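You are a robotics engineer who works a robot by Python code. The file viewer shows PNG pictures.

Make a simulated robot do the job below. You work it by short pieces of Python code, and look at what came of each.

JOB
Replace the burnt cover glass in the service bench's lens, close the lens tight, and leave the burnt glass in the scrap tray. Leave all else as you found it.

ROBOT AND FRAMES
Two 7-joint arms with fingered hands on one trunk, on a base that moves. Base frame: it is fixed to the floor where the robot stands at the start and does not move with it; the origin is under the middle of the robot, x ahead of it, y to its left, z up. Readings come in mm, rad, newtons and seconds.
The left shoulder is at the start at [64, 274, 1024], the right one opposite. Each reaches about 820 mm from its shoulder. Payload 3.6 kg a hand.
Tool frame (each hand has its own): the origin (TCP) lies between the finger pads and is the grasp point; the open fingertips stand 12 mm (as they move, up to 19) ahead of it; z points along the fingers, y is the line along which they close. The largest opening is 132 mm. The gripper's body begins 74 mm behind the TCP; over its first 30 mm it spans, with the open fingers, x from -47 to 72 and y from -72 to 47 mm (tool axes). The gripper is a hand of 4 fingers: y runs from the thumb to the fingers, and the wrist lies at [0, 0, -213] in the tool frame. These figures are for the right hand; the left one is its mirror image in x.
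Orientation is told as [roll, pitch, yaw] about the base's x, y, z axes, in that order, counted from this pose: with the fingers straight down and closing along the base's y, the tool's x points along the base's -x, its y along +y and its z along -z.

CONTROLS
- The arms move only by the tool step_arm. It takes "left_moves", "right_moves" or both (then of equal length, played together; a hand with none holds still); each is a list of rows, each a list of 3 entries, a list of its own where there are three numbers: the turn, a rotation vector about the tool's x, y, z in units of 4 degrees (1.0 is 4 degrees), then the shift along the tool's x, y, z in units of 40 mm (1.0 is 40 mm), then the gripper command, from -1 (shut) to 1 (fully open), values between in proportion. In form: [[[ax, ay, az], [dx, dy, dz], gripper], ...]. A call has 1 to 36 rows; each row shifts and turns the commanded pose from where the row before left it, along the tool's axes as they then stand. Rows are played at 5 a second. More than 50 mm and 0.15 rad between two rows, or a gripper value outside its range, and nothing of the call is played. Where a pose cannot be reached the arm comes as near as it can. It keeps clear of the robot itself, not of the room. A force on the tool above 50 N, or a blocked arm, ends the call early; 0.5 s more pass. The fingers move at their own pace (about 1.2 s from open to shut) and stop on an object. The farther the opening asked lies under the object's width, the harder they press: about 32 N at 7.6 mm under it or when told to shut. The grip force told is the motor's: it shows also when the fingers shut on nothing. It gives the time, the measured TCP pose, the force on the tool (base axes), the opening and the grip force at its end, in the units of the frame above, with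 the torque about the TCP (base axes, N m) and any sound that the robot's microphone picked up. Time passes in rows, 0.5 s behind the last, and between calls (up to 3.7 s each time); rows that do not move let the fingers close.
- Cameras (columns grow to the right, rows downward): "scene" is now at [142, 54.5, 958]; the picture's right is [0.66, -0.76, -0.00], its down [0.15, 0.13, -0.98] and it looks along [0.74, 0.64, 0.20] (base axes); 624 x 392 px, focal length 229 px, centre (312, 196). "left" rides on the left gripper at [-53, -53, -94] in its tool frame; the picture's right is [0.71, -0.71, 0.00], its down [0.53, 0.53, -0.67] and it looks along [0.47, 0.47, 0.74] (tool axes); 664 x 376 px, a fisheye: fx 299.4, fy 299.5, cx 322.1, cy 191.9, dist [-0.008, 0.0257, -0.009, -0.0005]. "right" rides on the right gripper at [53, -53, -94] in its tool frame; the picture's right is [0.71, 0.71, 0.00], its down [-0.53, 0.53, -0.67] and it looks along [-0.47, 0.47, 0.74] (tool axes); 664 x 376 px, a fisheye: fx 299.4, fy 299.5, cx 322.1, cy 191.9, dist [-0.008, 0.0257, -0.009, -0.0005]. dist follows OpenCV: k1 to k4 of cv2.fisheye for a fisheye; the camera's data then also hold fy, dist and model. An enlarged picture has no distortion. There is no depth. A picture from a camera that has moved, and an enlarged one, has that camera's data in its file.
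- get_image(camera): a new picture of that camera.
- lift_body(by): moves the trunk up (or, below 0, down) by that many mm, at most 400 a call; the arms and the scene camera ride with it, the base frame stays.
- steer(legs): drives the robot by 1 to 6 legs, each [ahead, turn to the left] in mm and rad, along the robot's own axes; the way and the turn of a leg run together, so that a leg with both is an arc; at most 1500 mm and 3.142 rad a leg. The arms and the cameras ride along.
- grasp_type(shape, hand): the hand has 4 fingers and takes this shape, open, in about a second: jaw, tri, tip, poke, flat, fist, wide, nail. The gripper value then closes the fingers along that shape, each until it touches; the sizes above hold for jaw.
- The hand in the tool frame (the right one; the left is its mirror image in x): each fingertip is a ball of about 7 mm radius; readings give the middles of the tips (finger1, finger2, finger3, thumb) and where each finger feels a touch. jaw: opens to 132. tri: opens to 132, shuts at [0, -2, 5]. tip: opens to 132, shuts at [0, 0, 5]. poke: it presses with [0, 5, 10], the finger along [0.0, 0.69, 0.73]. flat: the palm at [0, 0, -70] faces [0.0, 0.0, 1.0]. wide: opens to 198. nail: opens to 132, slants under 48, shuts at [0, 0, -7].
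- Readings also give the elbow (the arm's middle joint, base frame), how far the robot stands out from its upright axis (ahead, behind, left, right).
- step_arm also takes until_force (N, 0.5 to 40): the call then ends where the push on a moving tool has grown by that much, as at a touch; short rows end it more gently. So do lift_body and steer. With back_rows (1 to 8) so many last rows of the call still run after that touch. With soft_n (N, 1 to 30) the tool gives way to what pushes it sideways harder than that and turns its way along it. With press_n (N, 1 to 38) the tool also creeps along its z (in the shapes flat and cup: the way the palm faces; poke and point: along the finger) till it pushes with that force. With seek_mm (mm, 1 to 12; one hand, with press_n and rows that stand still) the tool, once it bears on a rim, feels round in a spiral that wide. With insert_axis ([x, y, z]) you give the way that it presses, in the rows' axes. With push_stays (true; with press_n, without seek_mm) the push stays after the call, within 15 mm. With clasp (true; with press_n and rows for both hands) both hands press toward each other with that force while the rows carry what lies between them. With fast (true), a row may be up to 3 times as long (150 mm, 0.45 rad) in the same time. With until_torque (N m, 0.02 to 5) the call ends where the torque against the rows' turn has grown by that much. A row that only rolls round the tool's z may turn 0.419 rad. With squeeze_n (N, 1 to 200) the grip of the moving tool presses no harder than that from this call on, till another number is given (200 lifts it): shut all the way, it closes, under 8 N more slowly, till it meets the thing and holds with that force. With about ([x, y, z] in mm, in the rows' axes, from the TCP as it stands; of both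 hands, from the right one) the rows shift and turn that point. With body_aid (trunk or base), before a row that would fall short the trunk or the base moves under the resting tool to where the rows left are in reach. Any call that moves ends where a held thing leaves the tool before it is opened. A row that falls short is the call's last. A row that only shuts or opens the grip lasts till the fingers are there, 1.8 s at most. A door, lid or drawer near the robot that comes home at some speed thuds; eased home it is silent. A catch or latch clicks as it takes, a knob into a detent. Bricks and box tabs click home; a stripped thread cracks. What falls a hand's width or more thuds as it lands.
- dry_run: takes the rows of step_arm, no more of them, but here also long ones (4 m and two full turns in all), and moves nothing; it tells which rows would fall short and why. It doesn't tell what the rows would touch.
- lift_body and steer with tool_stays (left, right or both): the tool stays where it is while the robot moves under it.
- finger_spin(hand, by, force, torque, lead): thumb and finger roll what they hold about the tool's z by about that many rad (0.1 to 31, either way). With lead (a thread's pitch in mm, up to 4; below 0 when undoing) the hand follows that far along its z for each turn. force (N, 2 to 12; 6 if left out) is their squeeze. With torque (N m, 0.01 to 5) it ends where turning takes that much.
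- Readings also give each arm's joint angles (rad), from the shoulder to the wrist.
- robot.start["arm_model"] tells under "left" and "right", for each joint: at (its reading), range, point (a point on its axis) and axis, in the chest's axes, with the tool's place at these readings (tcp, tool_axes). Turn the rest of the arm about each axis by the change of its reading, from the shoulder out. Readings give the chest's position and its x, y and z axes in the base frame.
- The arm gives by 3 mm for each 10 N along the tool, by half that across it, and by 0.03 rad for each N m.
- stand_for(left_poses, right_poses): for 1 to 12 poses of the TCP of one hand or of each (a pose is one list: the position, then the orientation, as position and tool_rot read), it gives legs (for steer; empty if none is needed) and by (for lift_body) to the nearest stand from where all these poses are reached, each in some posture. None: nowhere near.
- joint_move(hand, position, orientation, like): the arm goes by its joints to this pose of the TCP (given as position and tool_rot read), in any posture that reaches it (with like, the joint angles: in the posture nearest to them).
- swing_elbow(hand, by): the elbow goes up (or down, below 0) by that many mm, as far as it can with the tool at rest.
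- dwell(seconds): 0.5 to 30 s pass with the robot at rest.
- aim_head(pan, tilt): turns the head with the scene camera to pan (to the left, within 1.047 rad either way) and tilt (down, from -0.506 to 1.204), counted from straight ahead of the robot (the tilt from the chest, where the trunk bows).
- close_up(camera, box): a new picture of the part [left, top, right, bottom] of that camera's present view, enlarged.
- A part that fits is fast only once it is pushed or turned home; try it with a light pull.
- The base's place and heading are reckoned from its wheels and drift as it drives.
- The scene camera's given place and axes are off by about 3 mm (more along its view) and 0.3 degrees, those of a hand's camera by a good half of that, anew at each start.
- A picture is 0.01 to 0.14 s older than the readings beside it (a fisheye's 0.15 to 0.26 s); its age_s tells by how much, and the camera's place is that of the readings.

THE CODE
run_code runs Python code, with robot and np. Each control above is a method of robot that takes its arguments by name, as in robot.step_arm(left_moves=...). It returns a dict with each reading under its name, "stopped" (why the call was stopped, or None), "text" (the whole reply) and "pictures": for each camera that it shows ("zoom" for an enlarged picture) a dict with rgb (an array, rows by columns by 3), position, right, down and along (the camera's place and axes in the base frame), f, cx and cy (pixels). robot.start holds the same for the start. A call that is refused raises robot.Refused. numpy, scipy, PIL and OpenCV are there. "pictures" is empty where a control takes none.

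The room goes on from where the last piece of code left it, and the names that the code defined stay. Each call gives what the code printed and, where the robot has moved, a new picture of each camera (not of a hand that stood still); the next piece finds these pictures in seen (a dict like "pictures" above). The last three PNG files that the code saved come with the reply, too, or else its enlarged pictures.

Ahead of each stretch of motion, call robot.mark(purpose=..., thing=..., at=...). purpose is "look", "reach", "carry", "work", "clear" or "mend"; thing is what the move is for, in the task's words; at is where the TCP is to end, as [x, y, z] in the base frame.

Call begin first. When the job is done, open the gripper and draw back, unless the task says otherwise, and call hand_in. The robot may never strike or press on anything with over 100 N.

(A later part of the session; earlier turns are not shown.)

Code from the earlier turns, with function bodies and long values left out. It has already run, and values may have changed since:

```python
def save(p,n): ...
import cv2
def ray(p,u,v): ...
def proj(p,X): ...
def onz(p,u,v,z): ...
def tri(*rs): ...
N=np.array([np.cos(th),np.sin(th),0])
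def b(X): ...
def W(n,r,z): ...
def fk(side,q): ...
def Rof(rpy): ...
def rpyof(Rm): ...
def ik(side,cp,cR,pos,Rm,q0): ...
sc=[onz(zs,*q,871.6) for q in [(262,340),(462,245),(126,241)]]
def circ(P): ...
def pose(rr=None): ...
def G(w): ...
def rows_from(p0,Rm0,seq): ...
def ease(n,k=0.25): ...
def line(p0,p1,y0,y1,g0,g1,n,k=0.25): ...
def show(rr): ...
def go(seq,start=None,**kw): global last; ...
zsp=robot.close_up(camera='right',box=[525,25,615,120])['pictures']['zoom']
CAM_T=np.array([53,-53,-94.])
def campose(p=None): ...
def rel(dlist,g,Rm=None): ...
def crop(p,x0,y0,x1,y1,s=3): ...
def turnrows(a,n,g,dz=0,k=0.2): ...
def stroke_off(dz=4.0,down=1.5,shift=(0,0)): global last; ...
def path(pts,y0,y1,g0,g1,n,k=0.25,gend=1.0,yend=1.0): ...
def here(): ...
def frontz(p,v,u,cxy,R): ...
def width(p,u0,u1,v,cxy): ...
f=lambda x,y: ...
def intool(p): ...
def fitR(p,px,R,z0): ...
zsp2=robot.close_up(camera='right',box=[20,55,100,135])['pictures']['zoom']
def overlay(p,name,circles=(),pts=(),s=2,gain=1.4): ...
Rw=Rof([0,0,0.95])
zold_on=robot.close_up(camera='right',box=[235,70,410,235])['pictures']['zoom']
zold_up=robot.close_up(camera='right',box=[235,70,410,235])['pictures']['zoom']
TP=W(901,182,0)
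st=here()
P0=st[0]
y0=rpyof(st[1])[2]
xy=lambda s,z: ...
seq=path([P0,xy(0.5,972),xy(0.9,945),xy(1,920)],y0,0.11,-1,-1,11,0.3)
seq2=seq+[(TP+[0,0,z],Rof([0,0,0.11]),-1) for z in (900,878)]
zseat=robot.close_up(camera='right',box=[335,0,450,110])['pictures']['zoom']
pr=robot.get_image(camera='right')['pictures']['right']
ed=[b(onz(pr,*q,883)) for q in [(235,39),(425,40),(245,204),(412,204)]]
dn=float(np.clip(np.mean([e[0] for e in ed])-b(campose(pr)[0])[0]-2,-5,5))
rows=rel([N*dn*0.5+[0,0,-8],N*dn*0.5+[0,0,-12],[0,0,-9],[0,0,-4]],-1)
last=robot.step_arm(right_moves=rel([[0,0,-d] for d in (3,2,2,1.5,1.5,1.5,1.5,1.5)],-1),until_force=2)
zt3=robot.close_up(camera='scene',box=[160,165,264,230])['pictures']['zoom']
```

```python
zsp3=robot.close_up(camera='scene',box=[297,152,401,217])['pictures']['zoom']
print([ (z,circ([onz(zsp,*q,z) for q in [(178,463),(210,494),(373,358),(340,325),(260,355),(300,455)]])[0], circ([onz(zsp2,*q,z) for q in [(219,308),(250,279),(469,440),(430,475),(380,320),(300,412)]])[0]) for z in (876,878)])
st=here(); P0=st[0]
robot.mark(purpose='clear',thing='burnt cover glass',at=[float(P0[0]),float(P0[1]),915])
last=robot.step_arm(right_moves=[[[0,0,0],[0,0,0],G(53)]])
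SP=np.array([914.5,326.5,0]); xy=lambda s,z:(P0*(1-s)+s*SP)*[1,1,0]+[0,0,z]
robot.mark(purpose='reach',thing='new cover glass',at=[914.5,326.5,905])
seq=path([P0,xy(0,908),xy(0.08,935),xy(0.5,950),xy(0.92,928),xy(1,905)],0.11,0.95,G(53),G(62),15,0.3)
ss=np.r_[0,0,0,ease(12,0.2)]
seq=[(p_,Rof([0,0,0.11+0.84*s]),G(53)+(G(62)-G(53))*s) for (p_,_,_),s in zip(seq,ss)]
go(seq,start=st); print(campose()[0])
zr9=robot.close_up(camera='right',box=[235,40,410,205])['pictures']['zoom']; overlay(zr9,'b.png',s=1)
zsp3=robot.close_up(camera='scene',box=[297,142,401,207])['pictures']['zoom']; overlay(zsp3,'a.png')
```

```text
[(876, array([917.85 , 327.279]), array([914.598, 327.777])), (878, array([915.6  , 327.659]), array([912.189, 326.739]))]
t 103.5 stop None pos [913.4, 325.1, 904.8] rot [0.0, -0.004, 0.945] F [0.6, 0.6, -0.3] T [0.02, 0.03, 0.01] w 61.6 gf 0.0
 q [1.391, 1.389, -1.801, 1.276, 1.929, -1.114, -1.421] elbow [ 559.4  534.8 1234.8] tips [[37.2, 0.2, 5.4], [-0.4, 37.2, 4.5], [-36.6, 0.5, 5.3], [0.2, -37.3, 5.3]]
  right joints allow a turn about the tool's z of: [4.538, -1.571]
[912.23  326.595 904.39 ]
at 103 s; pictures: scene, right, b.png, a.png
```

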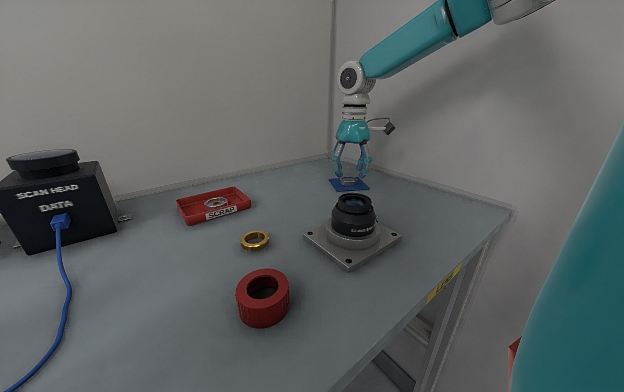

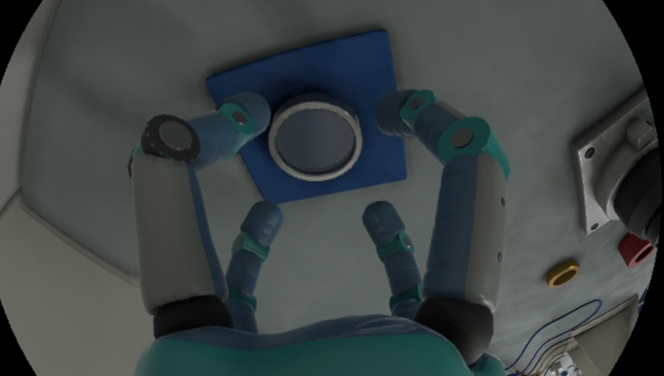

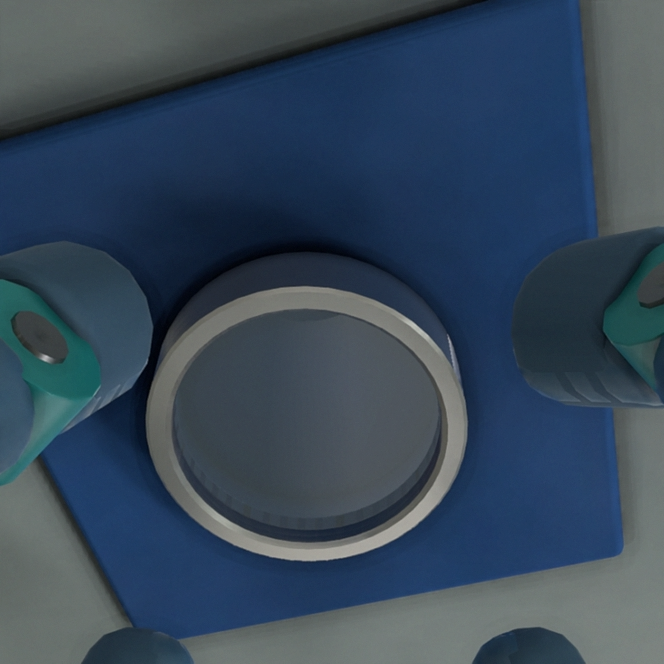

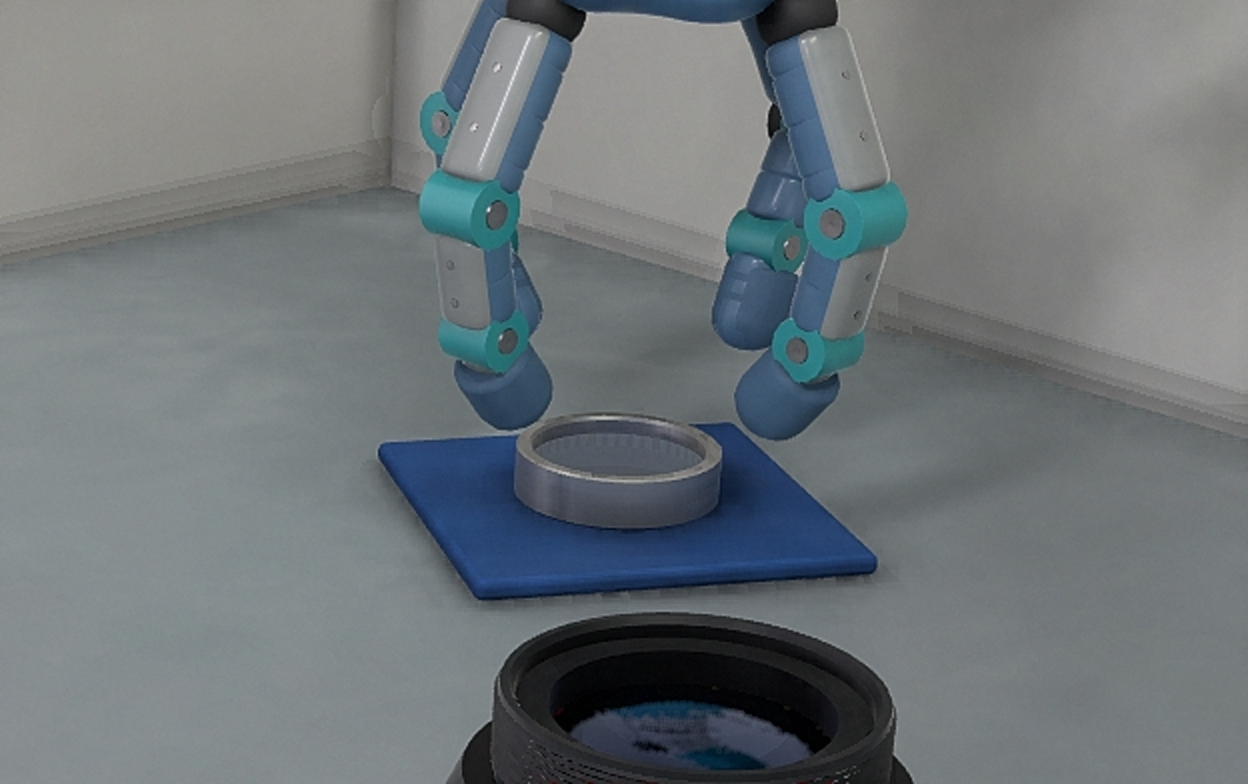

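```python
cold,_=fitR(intool(zold_up),[(140,414),(332,264),(524,414),(332,565)],22.7,0); print('old in hand',cold,_)
c9,_=fitR(intool(zr9),[(146,424),(307,286),(467,424),(307,560)],22.7,25); print('spare',c9,_)
tgt=np.array([-1.25,1.6,3.6])
d=Rw@(c9-tgt); print(d)
```

```text
old in hand [-2.244  2.174  2.111] 0.01
spare [-5.144  0.042 27.371] 0.01
[  3.532   2.261 -23.771]
at 103 s; pictures: none, as the robot has not moved
```

```python
robot.mark(purpose='reach',thing='new cover glass',at=[916.3,328.1,881])
rows=rel([d*[0.45,0.45,0.15],d*[0.45,0.45,0.3],d*[0.1,0.1,0.35],d*[0,0,0.2]],G(57))
last=robot.step_arm(right_moves=rows); show(last); print(campose()[0])
zr10=robot.close_up(camera='right',box=[235,70,410,235])['pictures']['zoom']; overlay(zr10,'b.png',s=1)
zsp3=robot.close_up(camera='scene',box=[297,142,401,207])['pictures']['zoom']; overlay(zsp3,'a.png')
```

```text
t 104.7 stop None pos [917.7, 327.7, 881.4] rot [0.0, -0.004, 0.943] F [-0.4, 0.1, 0.3] T [-0.05, -0.01, 0.03] w 58.1 gf 0.1
 q [1.337, 1.342, -1.791, 1.215, 1.937, -1.079, -1.445] elbow [ 565.8  528.  1220.6] tips [[35.3, 0.7, 5.2], [-0.2, 35.1, 4.7], [-34.8, -0.5, 5.6], [-1.0, -34.9, 4.7]]
  right joints allow a turn about the tool's z of: [4.712, -1.571]
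[916.968 328.023 880.874]
at 105 s; pictures: scene, right, b.png, a.png
```

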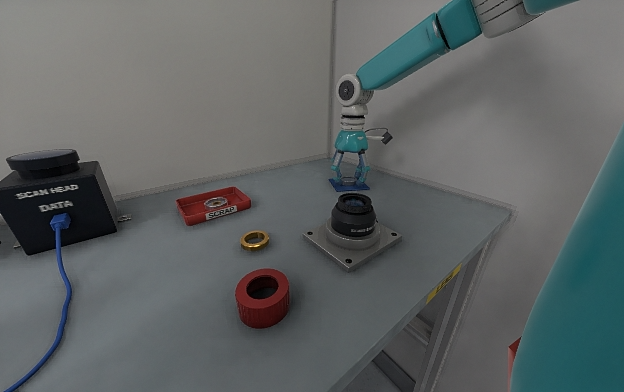

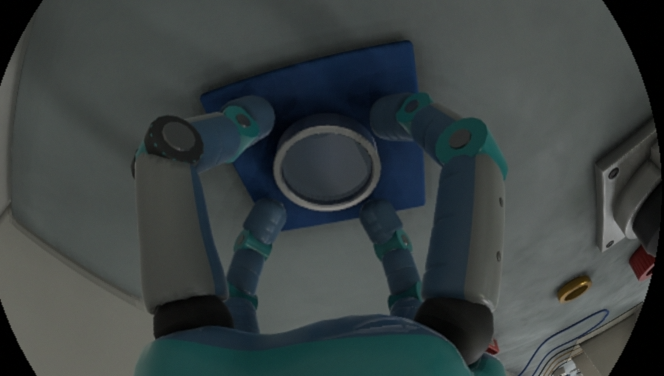

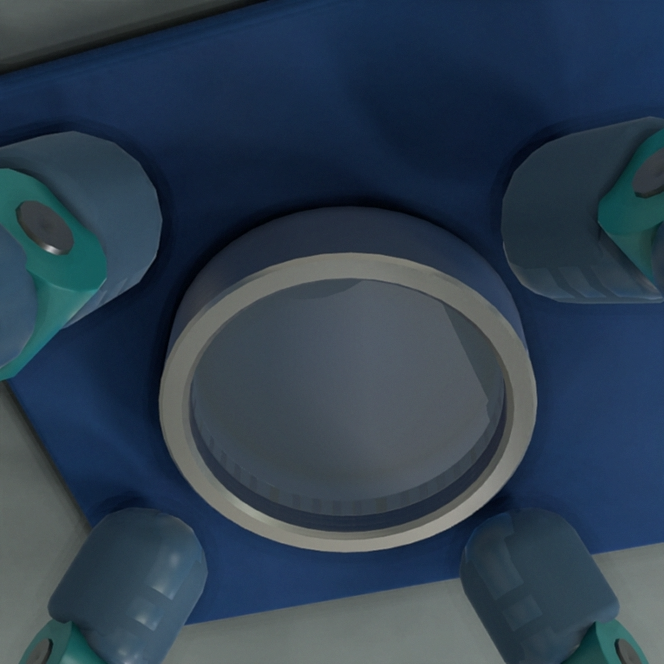

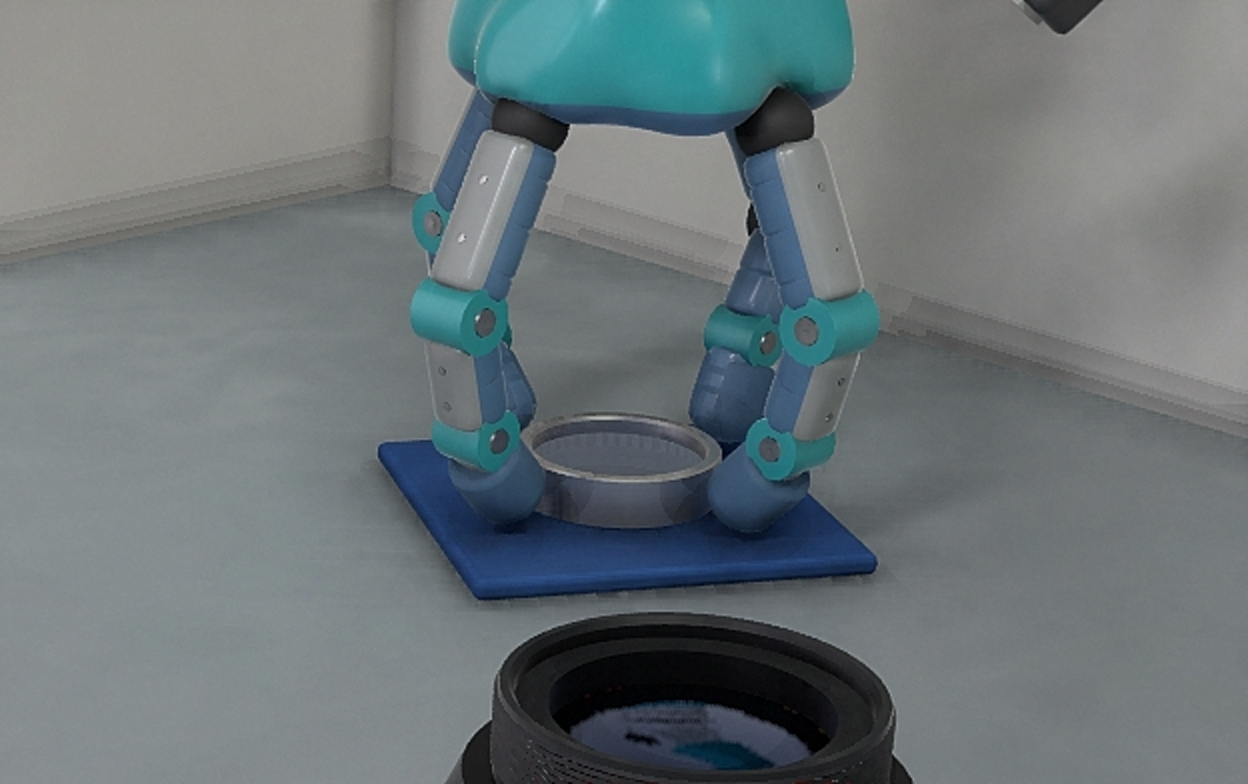

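```python
c10,_=fitR(intool(zr10),[(160,402),(348,252),(537,402),(348,552)],22.7,5); d=Rw@(c10-np.array([-1.5,1.9,4.0])); print(c10,d)
rows=rel([np.clip(d,-2.5,2.5)],G(54))+[[[0,0,0],[0,0,0],-1]]*3
last=robot.step_arm(right_moves=rows,squeeze_n=9); show(last); print(campose()[0])
znew=robot.close_up(camera='right',box=[235,70,410,235])['pictures']['zoom']; overlay(znew,'b.png',s=1)
zsp3=robot.close_up(camera='scene',box=[297,142,401,207])['pictures']['zoom']; overlay(zsp3,'a.png')
```

```text
[-0.914  3.636  4.681] [-1.753  0.534 -0.681]
t 106.4 stop None pos [917.0, 327.6, 880.3] rot [0.0, -0.004, 0.943] F [0.4, 1.0, 0.1] T [0.04, 0.01, -0.01] w 42.4 gf 9.0
 q [1.335, 1.342, -1.791, 1.225, 1.934, -1.073, -1.436] elbow [ 565.8  528.  1220.6] tips [[27.1, -0.2, 4.9], [-0.5, 26.9, 5.2], [-25.9, 0.4, 5.7], [-0.3, -26.7, 5.5]]
  right_mean force: [0.12, -0.08, 0.05]
  right_touch: [[23.4, 0.7, 5.2], [0.0, 21.5, 5.5], [-21.7, 0.0, 4.8], [-0.3, -23.4, 5.4]]
  right joints allow a turn about the tool's z of: [4.538, -1.571]
[915.64  328.286 880.061]
at 106 s; pictures: scene, right, b.png, a.png
```

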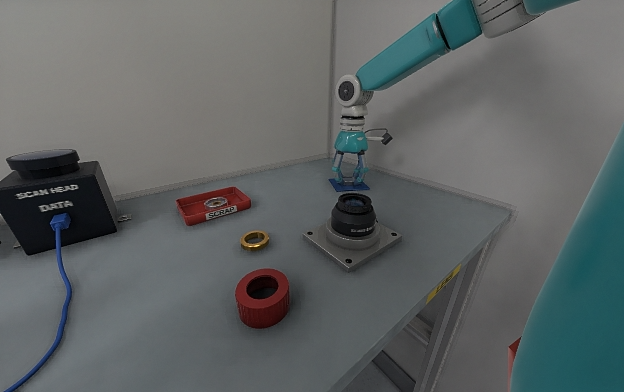

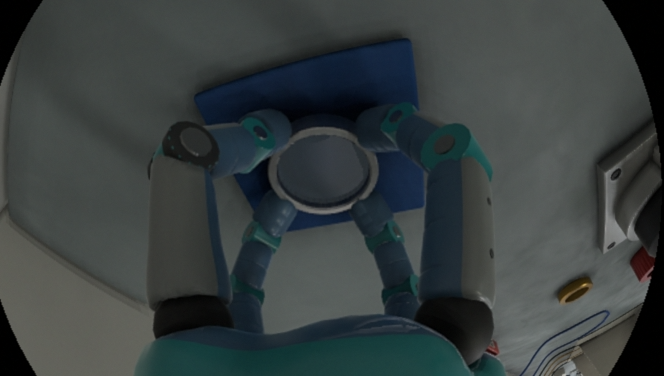

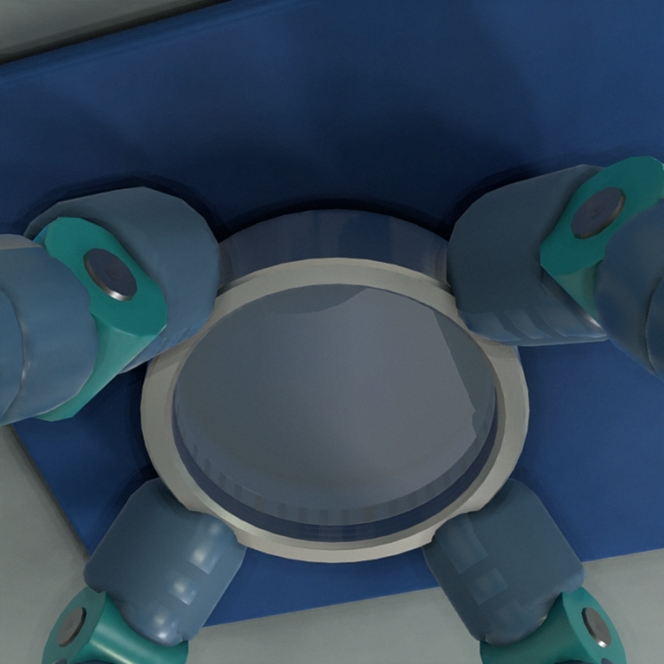

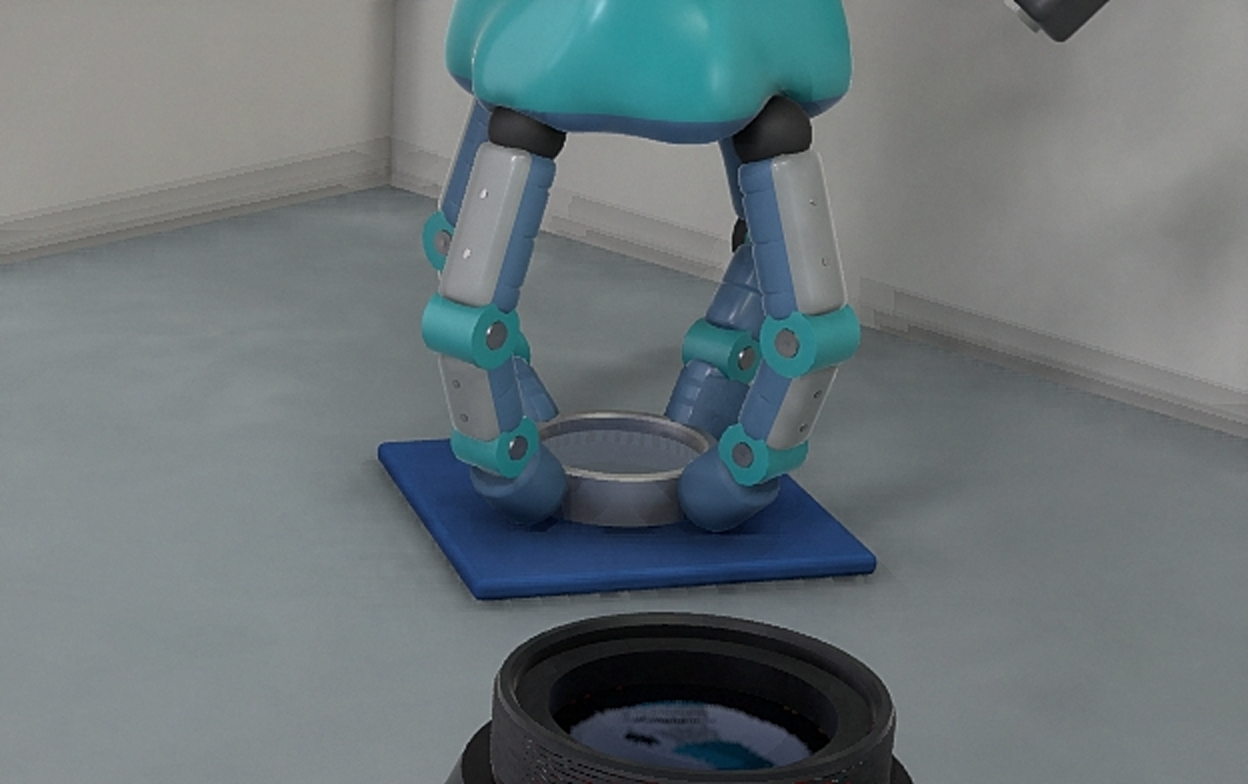

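```python
zl2=robot.close_up(camera='scene',box=[285,185,420,272])['pictures']['zoom']; save(zl2,'c.png')
def dark_center(p,u,v,rad=14,thr=0.5):
    g=p['rgb'].astype(float).mean(2); u=int(round(u));v=int(round(v)); w=g[v-rad:v+rad+1,u-rad:u+rad+1]
    bg=np.median(np.r_[w[0],w[-1],w[:,0],w[:,-1]]); m=(w<bg*thr).astype(np.uint8)
    n,lab,stt,cen=cv2.connectedComponentsWithStats(m)
    i=1+np.argmin(np.linalg.norm(cen[1:]-rad,axis=1)-0.05*stt[1:,4])
    pts=np.argwhere(lab==i)[:,::-1]; hull=cv2.convexHull(pts.astype(np.int32)); M=cv2.moments(hull)
    return u-rad+M['m10']/M['m00'],v-rad+M['m01']/M['m00']
out=[]
for s_ in sc:
    u=proj(zl2,s_)[0]; c=dark_center(zl2,*u,rad=18); out.append(onz(zl2,*c,871.6)); print(u,c,out[-1]-s_)
```

```text
[294.708 341.842] (294.25499677627334, 342.1560283687943) [-0.191  0.087  0.   ]
[499.321 222.371] (498.8569105691057, 221.82872628726287) [0.334 0.087 0.   ]
[121.094 217.508] (120.10490693739425, 217.19966159052453) [0.115 0.383 0.   ]
at 106 s; pictures: c.png
```

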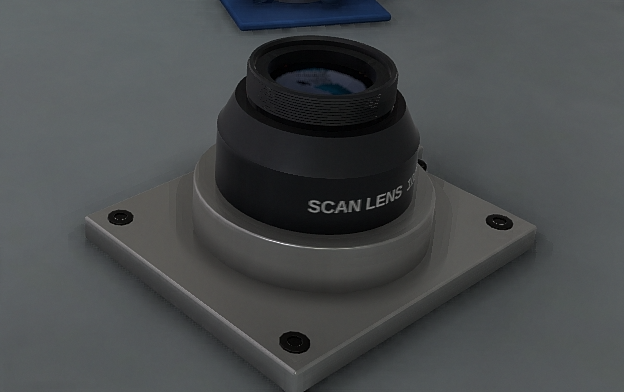

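```python
cnew,_=fitR(intool(znew),[(141,410),(335,258),(529,410),(335,562)],22.7,0); print('new in hand',cnew,_)
C=np.array([658.5,297.4,0])+(Rw@(cold-cnew))*[1,1,0]; print(C)
st=here(); P0=st[0]; xy=lambda s,z:(P0*(1-s)+s*C)*[1,1,0]+[0,0,z]
robot.mark(purpose='carry',thing='new cover glass',at=[float(C[0]),float(C[1]),947])
seq=path([P0,xy(0,900),xy(0.12,945),xy(0.5,982),xy(0.9,978),xy(1,960)],0.945,0.95,-1,-1,15,0.3)
seq+=[seq[-1]]
go(seq,start=st); print(campose()[0])
zn1=robot.close_up(camera='scene',box=[302,160,406,225])['pictures']['zoom']; overlay(zn1,'a.png',gain=1.8)
zn2=robot.close_up(camera='right',box=[235,70,410,235])['pictures']['zoom']; overlay(zn2,'b.png',s=1,gain=2)
```

```text
new in hand [-1.281  1.71   1.659] 0.03
[658.683 298.453   0.   ]
t 109.8 stop None pos [658.5, 295.6, 959.5] rot [-0.003, -0.004, 0.951] F [0.2, -0.4, -0.6] T [0.01, 0.0, 0.01] w 42.4 gf 9.3
 q [1.595, 1.602, -1.778, 2.347, 1.583, -1.168, -0.468] elbow [ 505.5  560.5 1286.8] tips [[27.1, -0.2, 4.9], [-0.5, 26.9, 5.2], [-25.9, 0.4, 5.7], [-0.3, -26.7, 5.5]]
  right_touch: [[23.2, -0.7, 4.7], [0.6, 22.1, 4.6], [-21.9, -0.1, 4.4], [0.2, -22.7, 5.7]]
  right joints allow a turn about the tool's z of: [3.491, -2.443]
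[659.32  296.984 959.208]
at 110 s; pictures: scene, right, a.png, b.png
```

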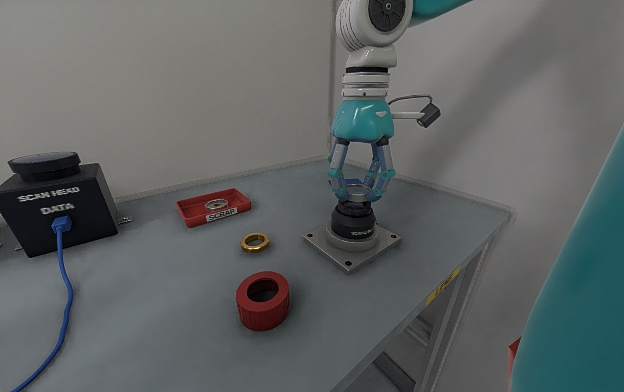

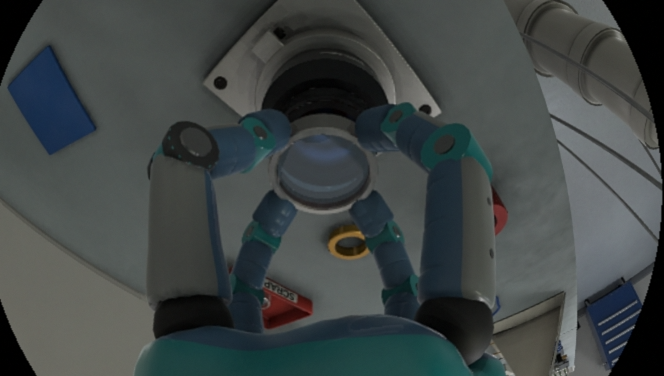

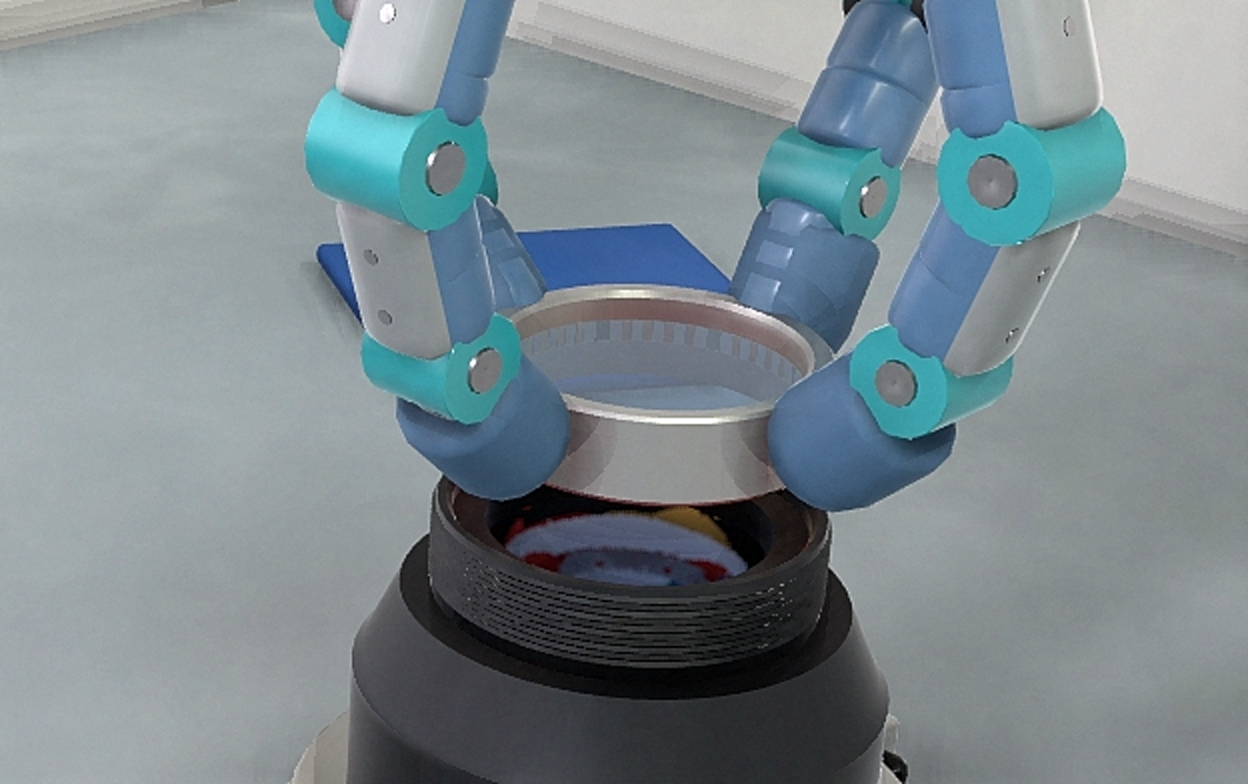

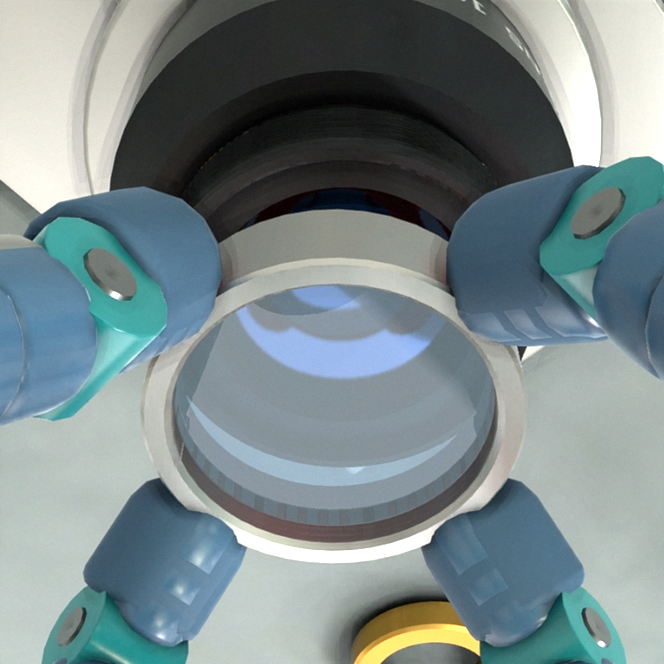

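```python
def az(p,u,v):
    o,d=ray(p,u,v); return np.arctan2(d[1],d[0])
D=np.linalg.norm(np.array([660,295.6])-zn1['position'][:2])
aL,aR=az(zn1,431/2,530/2),az(zn1,831/2,540/2); an=(aL+aR)/2; print('neck D',2*D*np.sin((aL-aR)/2),'az',an)
ac=az(zn1,838/2,368/2)+np.arcsin(23.0/D); print('cell left of neck by',(ac-an)*D)
print([circ([onz(zn1,x/2,y/2,z) for x,y in [(630,284),(545,296),(730,297),(838,366),(670,424),(575,412),(770,416)]]) for z in (956,957,958)])
# hand camera: barrel silhouette
t=intool(zn2)
def sil(t,pL,pR):
    a=[np.arctan2(*ray(t,*q)[1][1::-1]) for q in (pL,pR)]; return np.mean(a),abs(a[0]-a[1])/2
a,h=sil(t,(111,185),(574,160)); Dd=np.linalg.norm(CAM_T[:2]-cnew[:2]); ac=np.arctan2(*(cnew[:2]-CAM_T[:2])[::-1])
print(a,h,Dd*np.sin(h),ac,(a-ac)*Dd)
t0=intool(zold_on); a0,h0=sil(t0,(88,195),(568,170)); ac0=np.arctan2(*(cold[:2]-CAM_T[:2])[::-1]); print(a0,h0,Dd*np.sin(h0),(a0-ac0)*Dd)
overlay(zold_on,'a.png',s=1,gain=2)
zn3=robot.close_up(camera='right',box=[190,0,460,200])['pictures']['zoom']; overlay(zn3,'b.png',s=2,gain=2.2)
```

```text
neck D 52.21437971653865 az 0.03330896953083875
cell left of neck by -1.4700317937563843
[(array([665.747, 294.377]), np.float64(23.773554410278226), np.float64(0.43317617401748526)), (array([663.276, 294.305]), np.float64(23.601655969138395), np.float64(0.430044025253794)), (array([660.806, 294.233]), np.float64(23.429757527995854), np.float64(0.42691187649011353))]
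2.3302736881753257 0.46458140004383774 34.530781970909295 2.352257459659723 -1.6942733570051403
2.355310754896223 0.4726673626889697 35.08677506198002 -0.117334924142186
at 110 s; pictures: a.png, b.png
```

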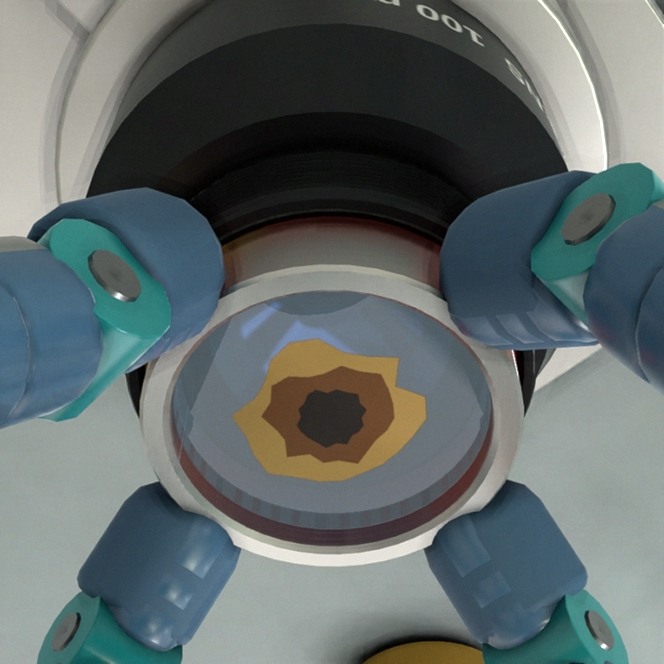

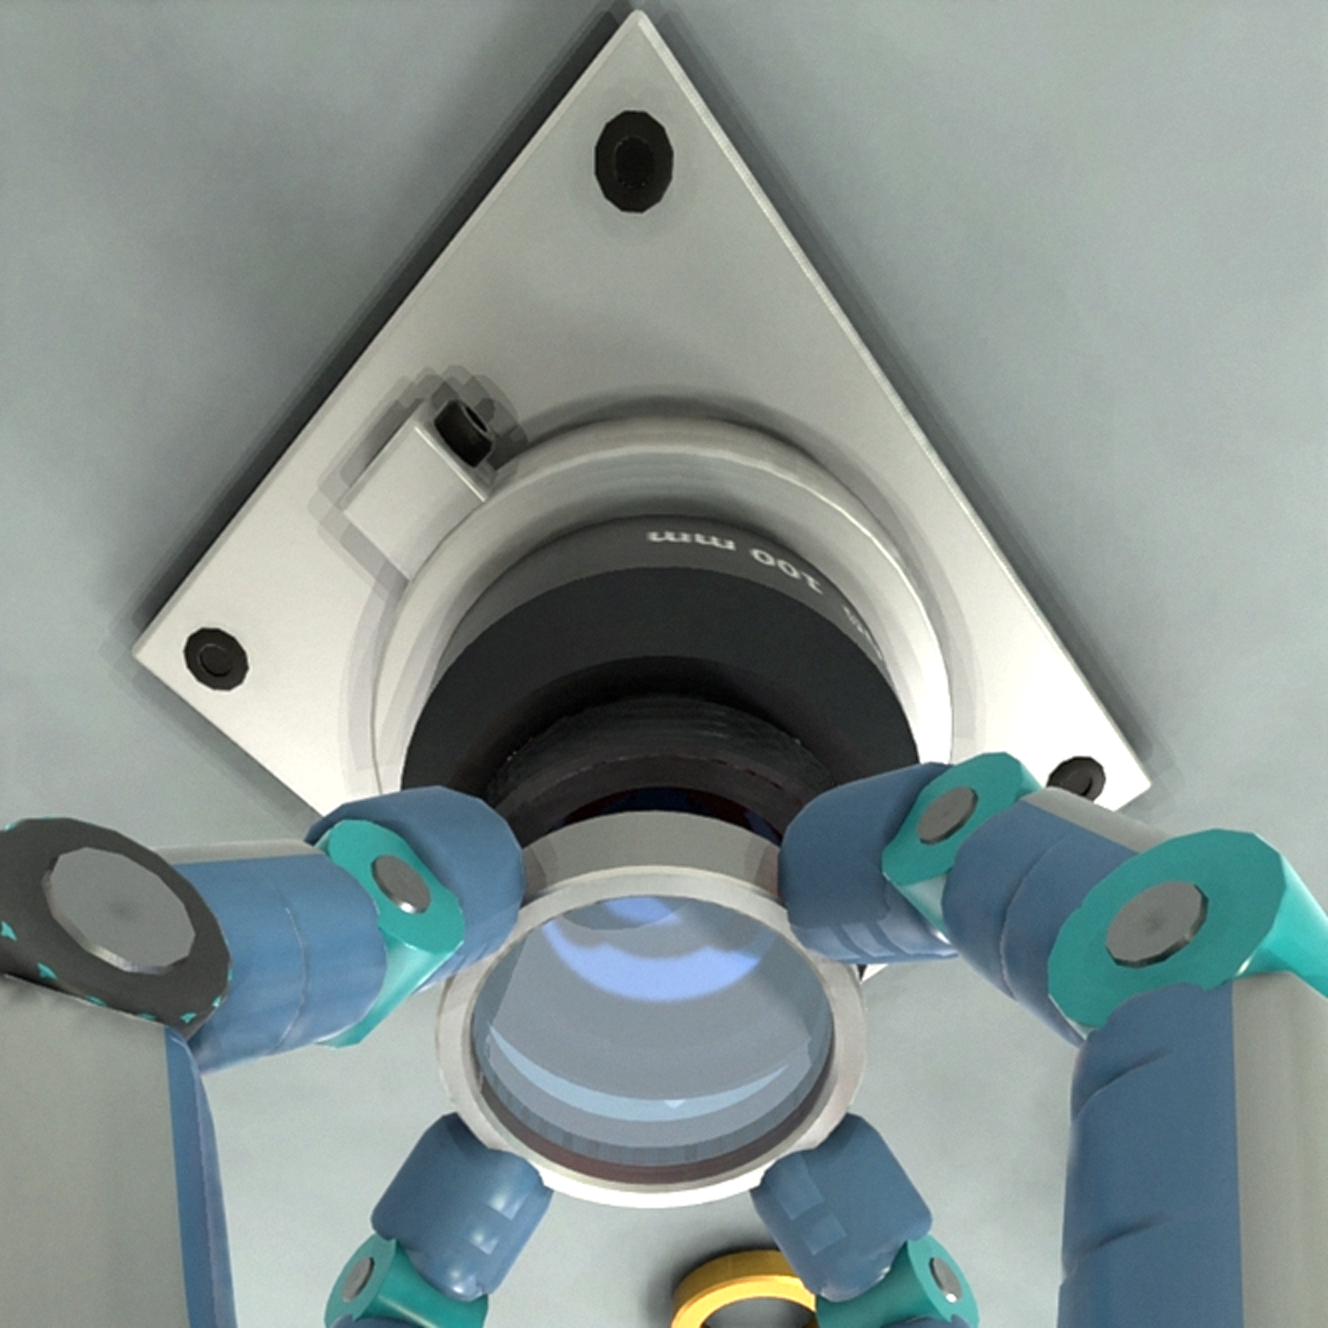

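```python
rows=rel([[-1.2,0.9,-2.5],[-0.6,0.5,-3.0],[0,0,-1.3]],-1)
last=robot.step_arm(right_moves=rows); show(last); print(campose()[0])
zn1=robot.close_up(camera='scene',box=[302,160,406,225])['pictures']['zoom']; overlay(zn1,'a.png',gain=1.8)
zn2=robot.close_up(camera='right',box=[235,70,410,235])['pictures']['zoom']; overlay(zn2,'b.png',s=1,gain=2)
```

```text
t 110.9 stop None pos [656.5, 298.8, 952.7] rot [-0.002, -0.004, 0.952] F [-0.9, -0.5, -1.0] T [-0.01, 0.02, -0.01] w 42.4 gf 9.3
 q [1.58, 1.58, -1.782, 2.342, 1.562, -1.154, -0.447] elbow [ 515.2  558.2 1284.4] tips [[27.1, -0.2, 4.9], [-0.5, 26.9, 5.2], [-25.9, 0.4, 5.7], [-0.3, -26.7, 5.5]]
  right_touch: [[23.1, -1.0, 5.2], [0.3, 21.4, 4.6], [-22.4, 0.0, 4.9], [0.3, -22.4, 4.8]]
  right joints allow a turn about the tool's z of: [3.316, -2.443]
[656.204 298.559 950.804]
at 111 s; pictures: scene, right, a.png, b.png
```

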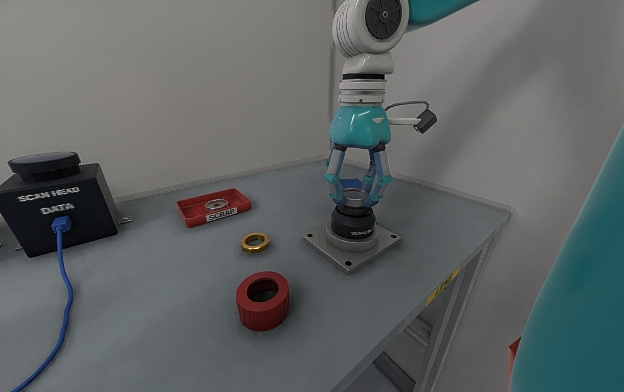

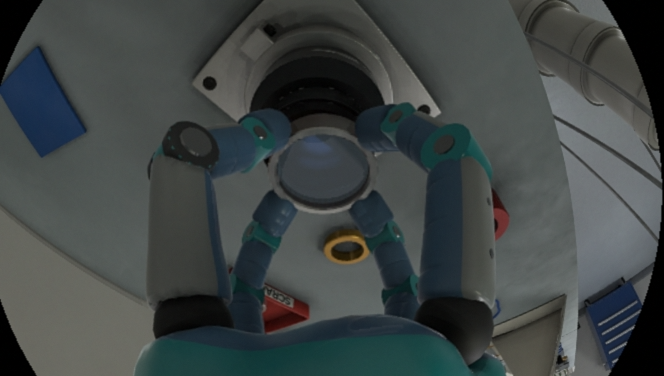

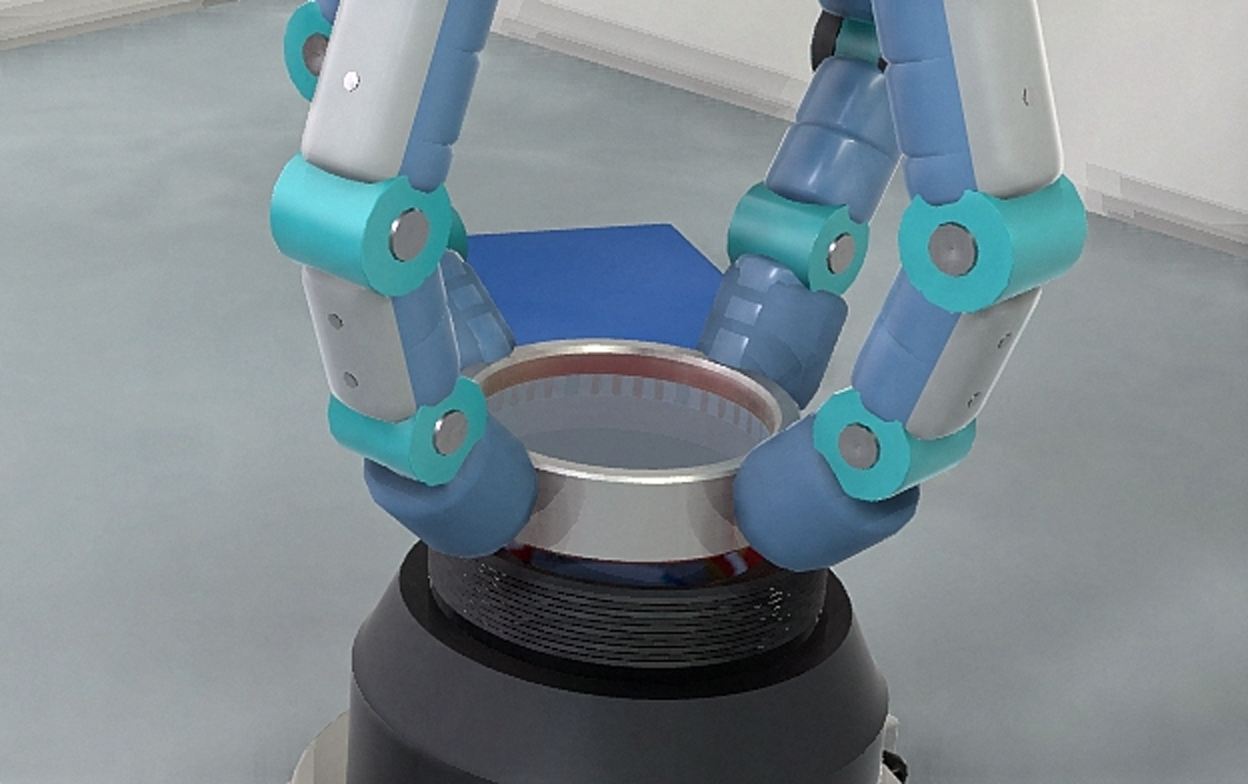

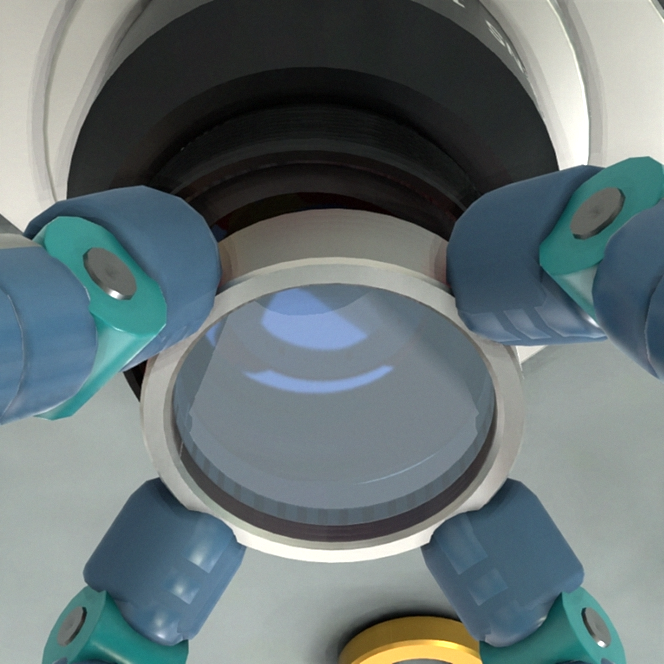

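```python
zn1b=robot.close_up(camera='scene',box=[302,160,406,225])['pictures']['zoom']
zn2b=robot.close_up(camera='right',box=[235,70,410,235])['pictures']['zoom']
print(np.abs(zn1b['rgb'].astype(float)-zn1['rgb']).mean(),np.abs(zn2b['rgb'].astype(float)-zn2['rgb']).mean(),campose()[0])
overlay(zn1b,'a.png',gain=1.8); overlay(zn2b,'b.png',s=1,gain=2)
ac=az(zn1,803/2,422/2)+np.arcsin(23.0/D); print('cell left of neck by',(ac-an)*D)
t=intool(zn2); a,h=sil(t,(67,190),(557,165)); ac=np.arctan2(*(cnew[:2]-CAM_T[:2])[::-1]); print(Dd*np.sin(h),(a-ac)*Dd)
```

```text
0.9029576574219431 1.6692507983742197 [656.204 298.559 950.804]
cell left of neck by 2.0936228795825897
35.8250340989324 2.2890154083085132
at 111 s; pictures: a.png, b.png
```

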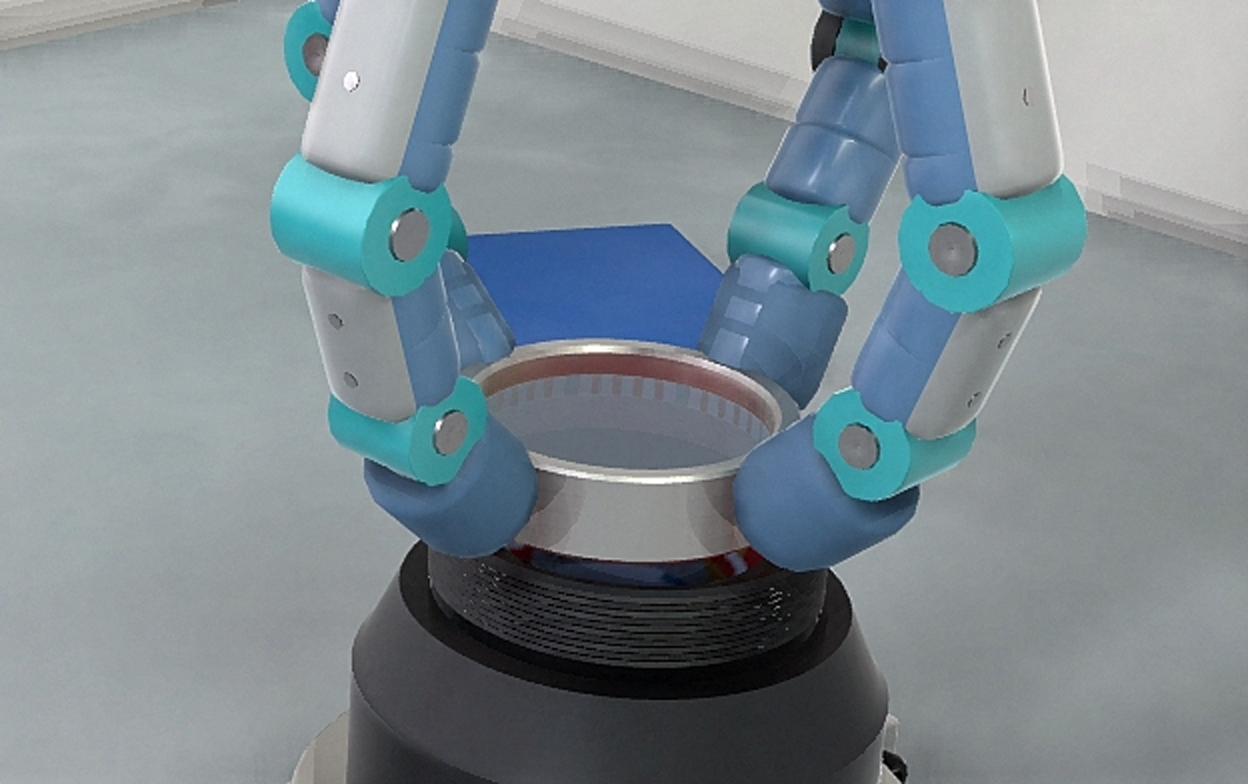

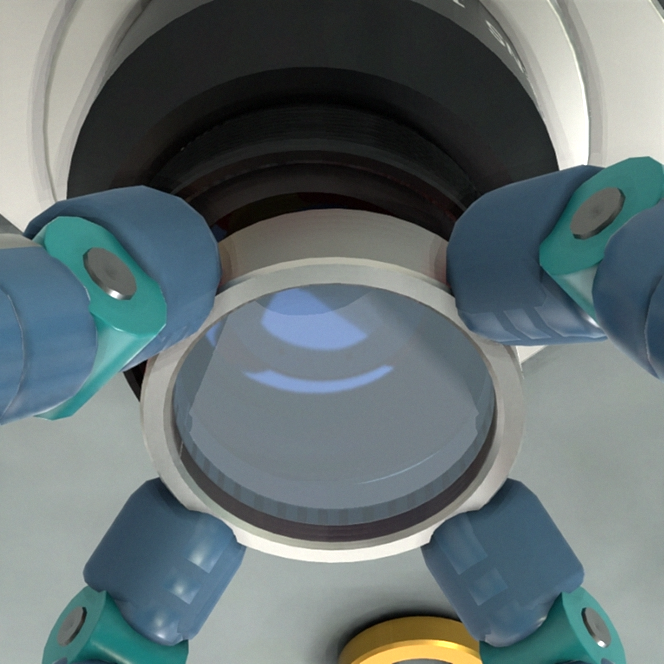

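```python
rows=rel([[1.9,-1.6,-0.4]],-1)+[[[0,0,0],[0,0,0],-1]]
last=robot.step_arm(right_moves=rows); show(last); print(campose()[0])
zn1=robot.close_up(camera='scene',box=[302,160,406,225])['pictures']['zoom']; overlay(zn1,'a.png',gain=1.8)
zn2=robot.close_up(camera='right',box=[235,70,410,235])['pictures']['zoom']; overlay(zn2,'b.png',s=1,gain=2)
```

```text
t 111.8 stop None pos [659.1, 297.6, 951.8] rot [-0.002, -0.004, 0.952] F [-0.1, 0.0, 0.2] T [0.03, 0.0, 0.02] w 42.2 gf 9.0
 q [1.576, 1.587, -1.784, 2.34, 1.562, -1.152, -0.457] elbow [ 510.3  559.9 1284.5] tips [[27.1, -0.2, 4.9], [-1.1, 26.2, 4.8], [-25.9, 0.4, 5.7], [-0.3, -26.7, 5.5]]
  right_touch: [[23.1, 0.7, 5.2], [-0.2, 22.0, 5.5], [-22.0, 0.1, 4.7], [0.5, -22.7, 5.6]]
  right joints allow a turn about the tool's z of: [3.316, -2.443]
[657.548 297.719 950.932]
at 112 s; pictures: scene, a.png, b.png
```

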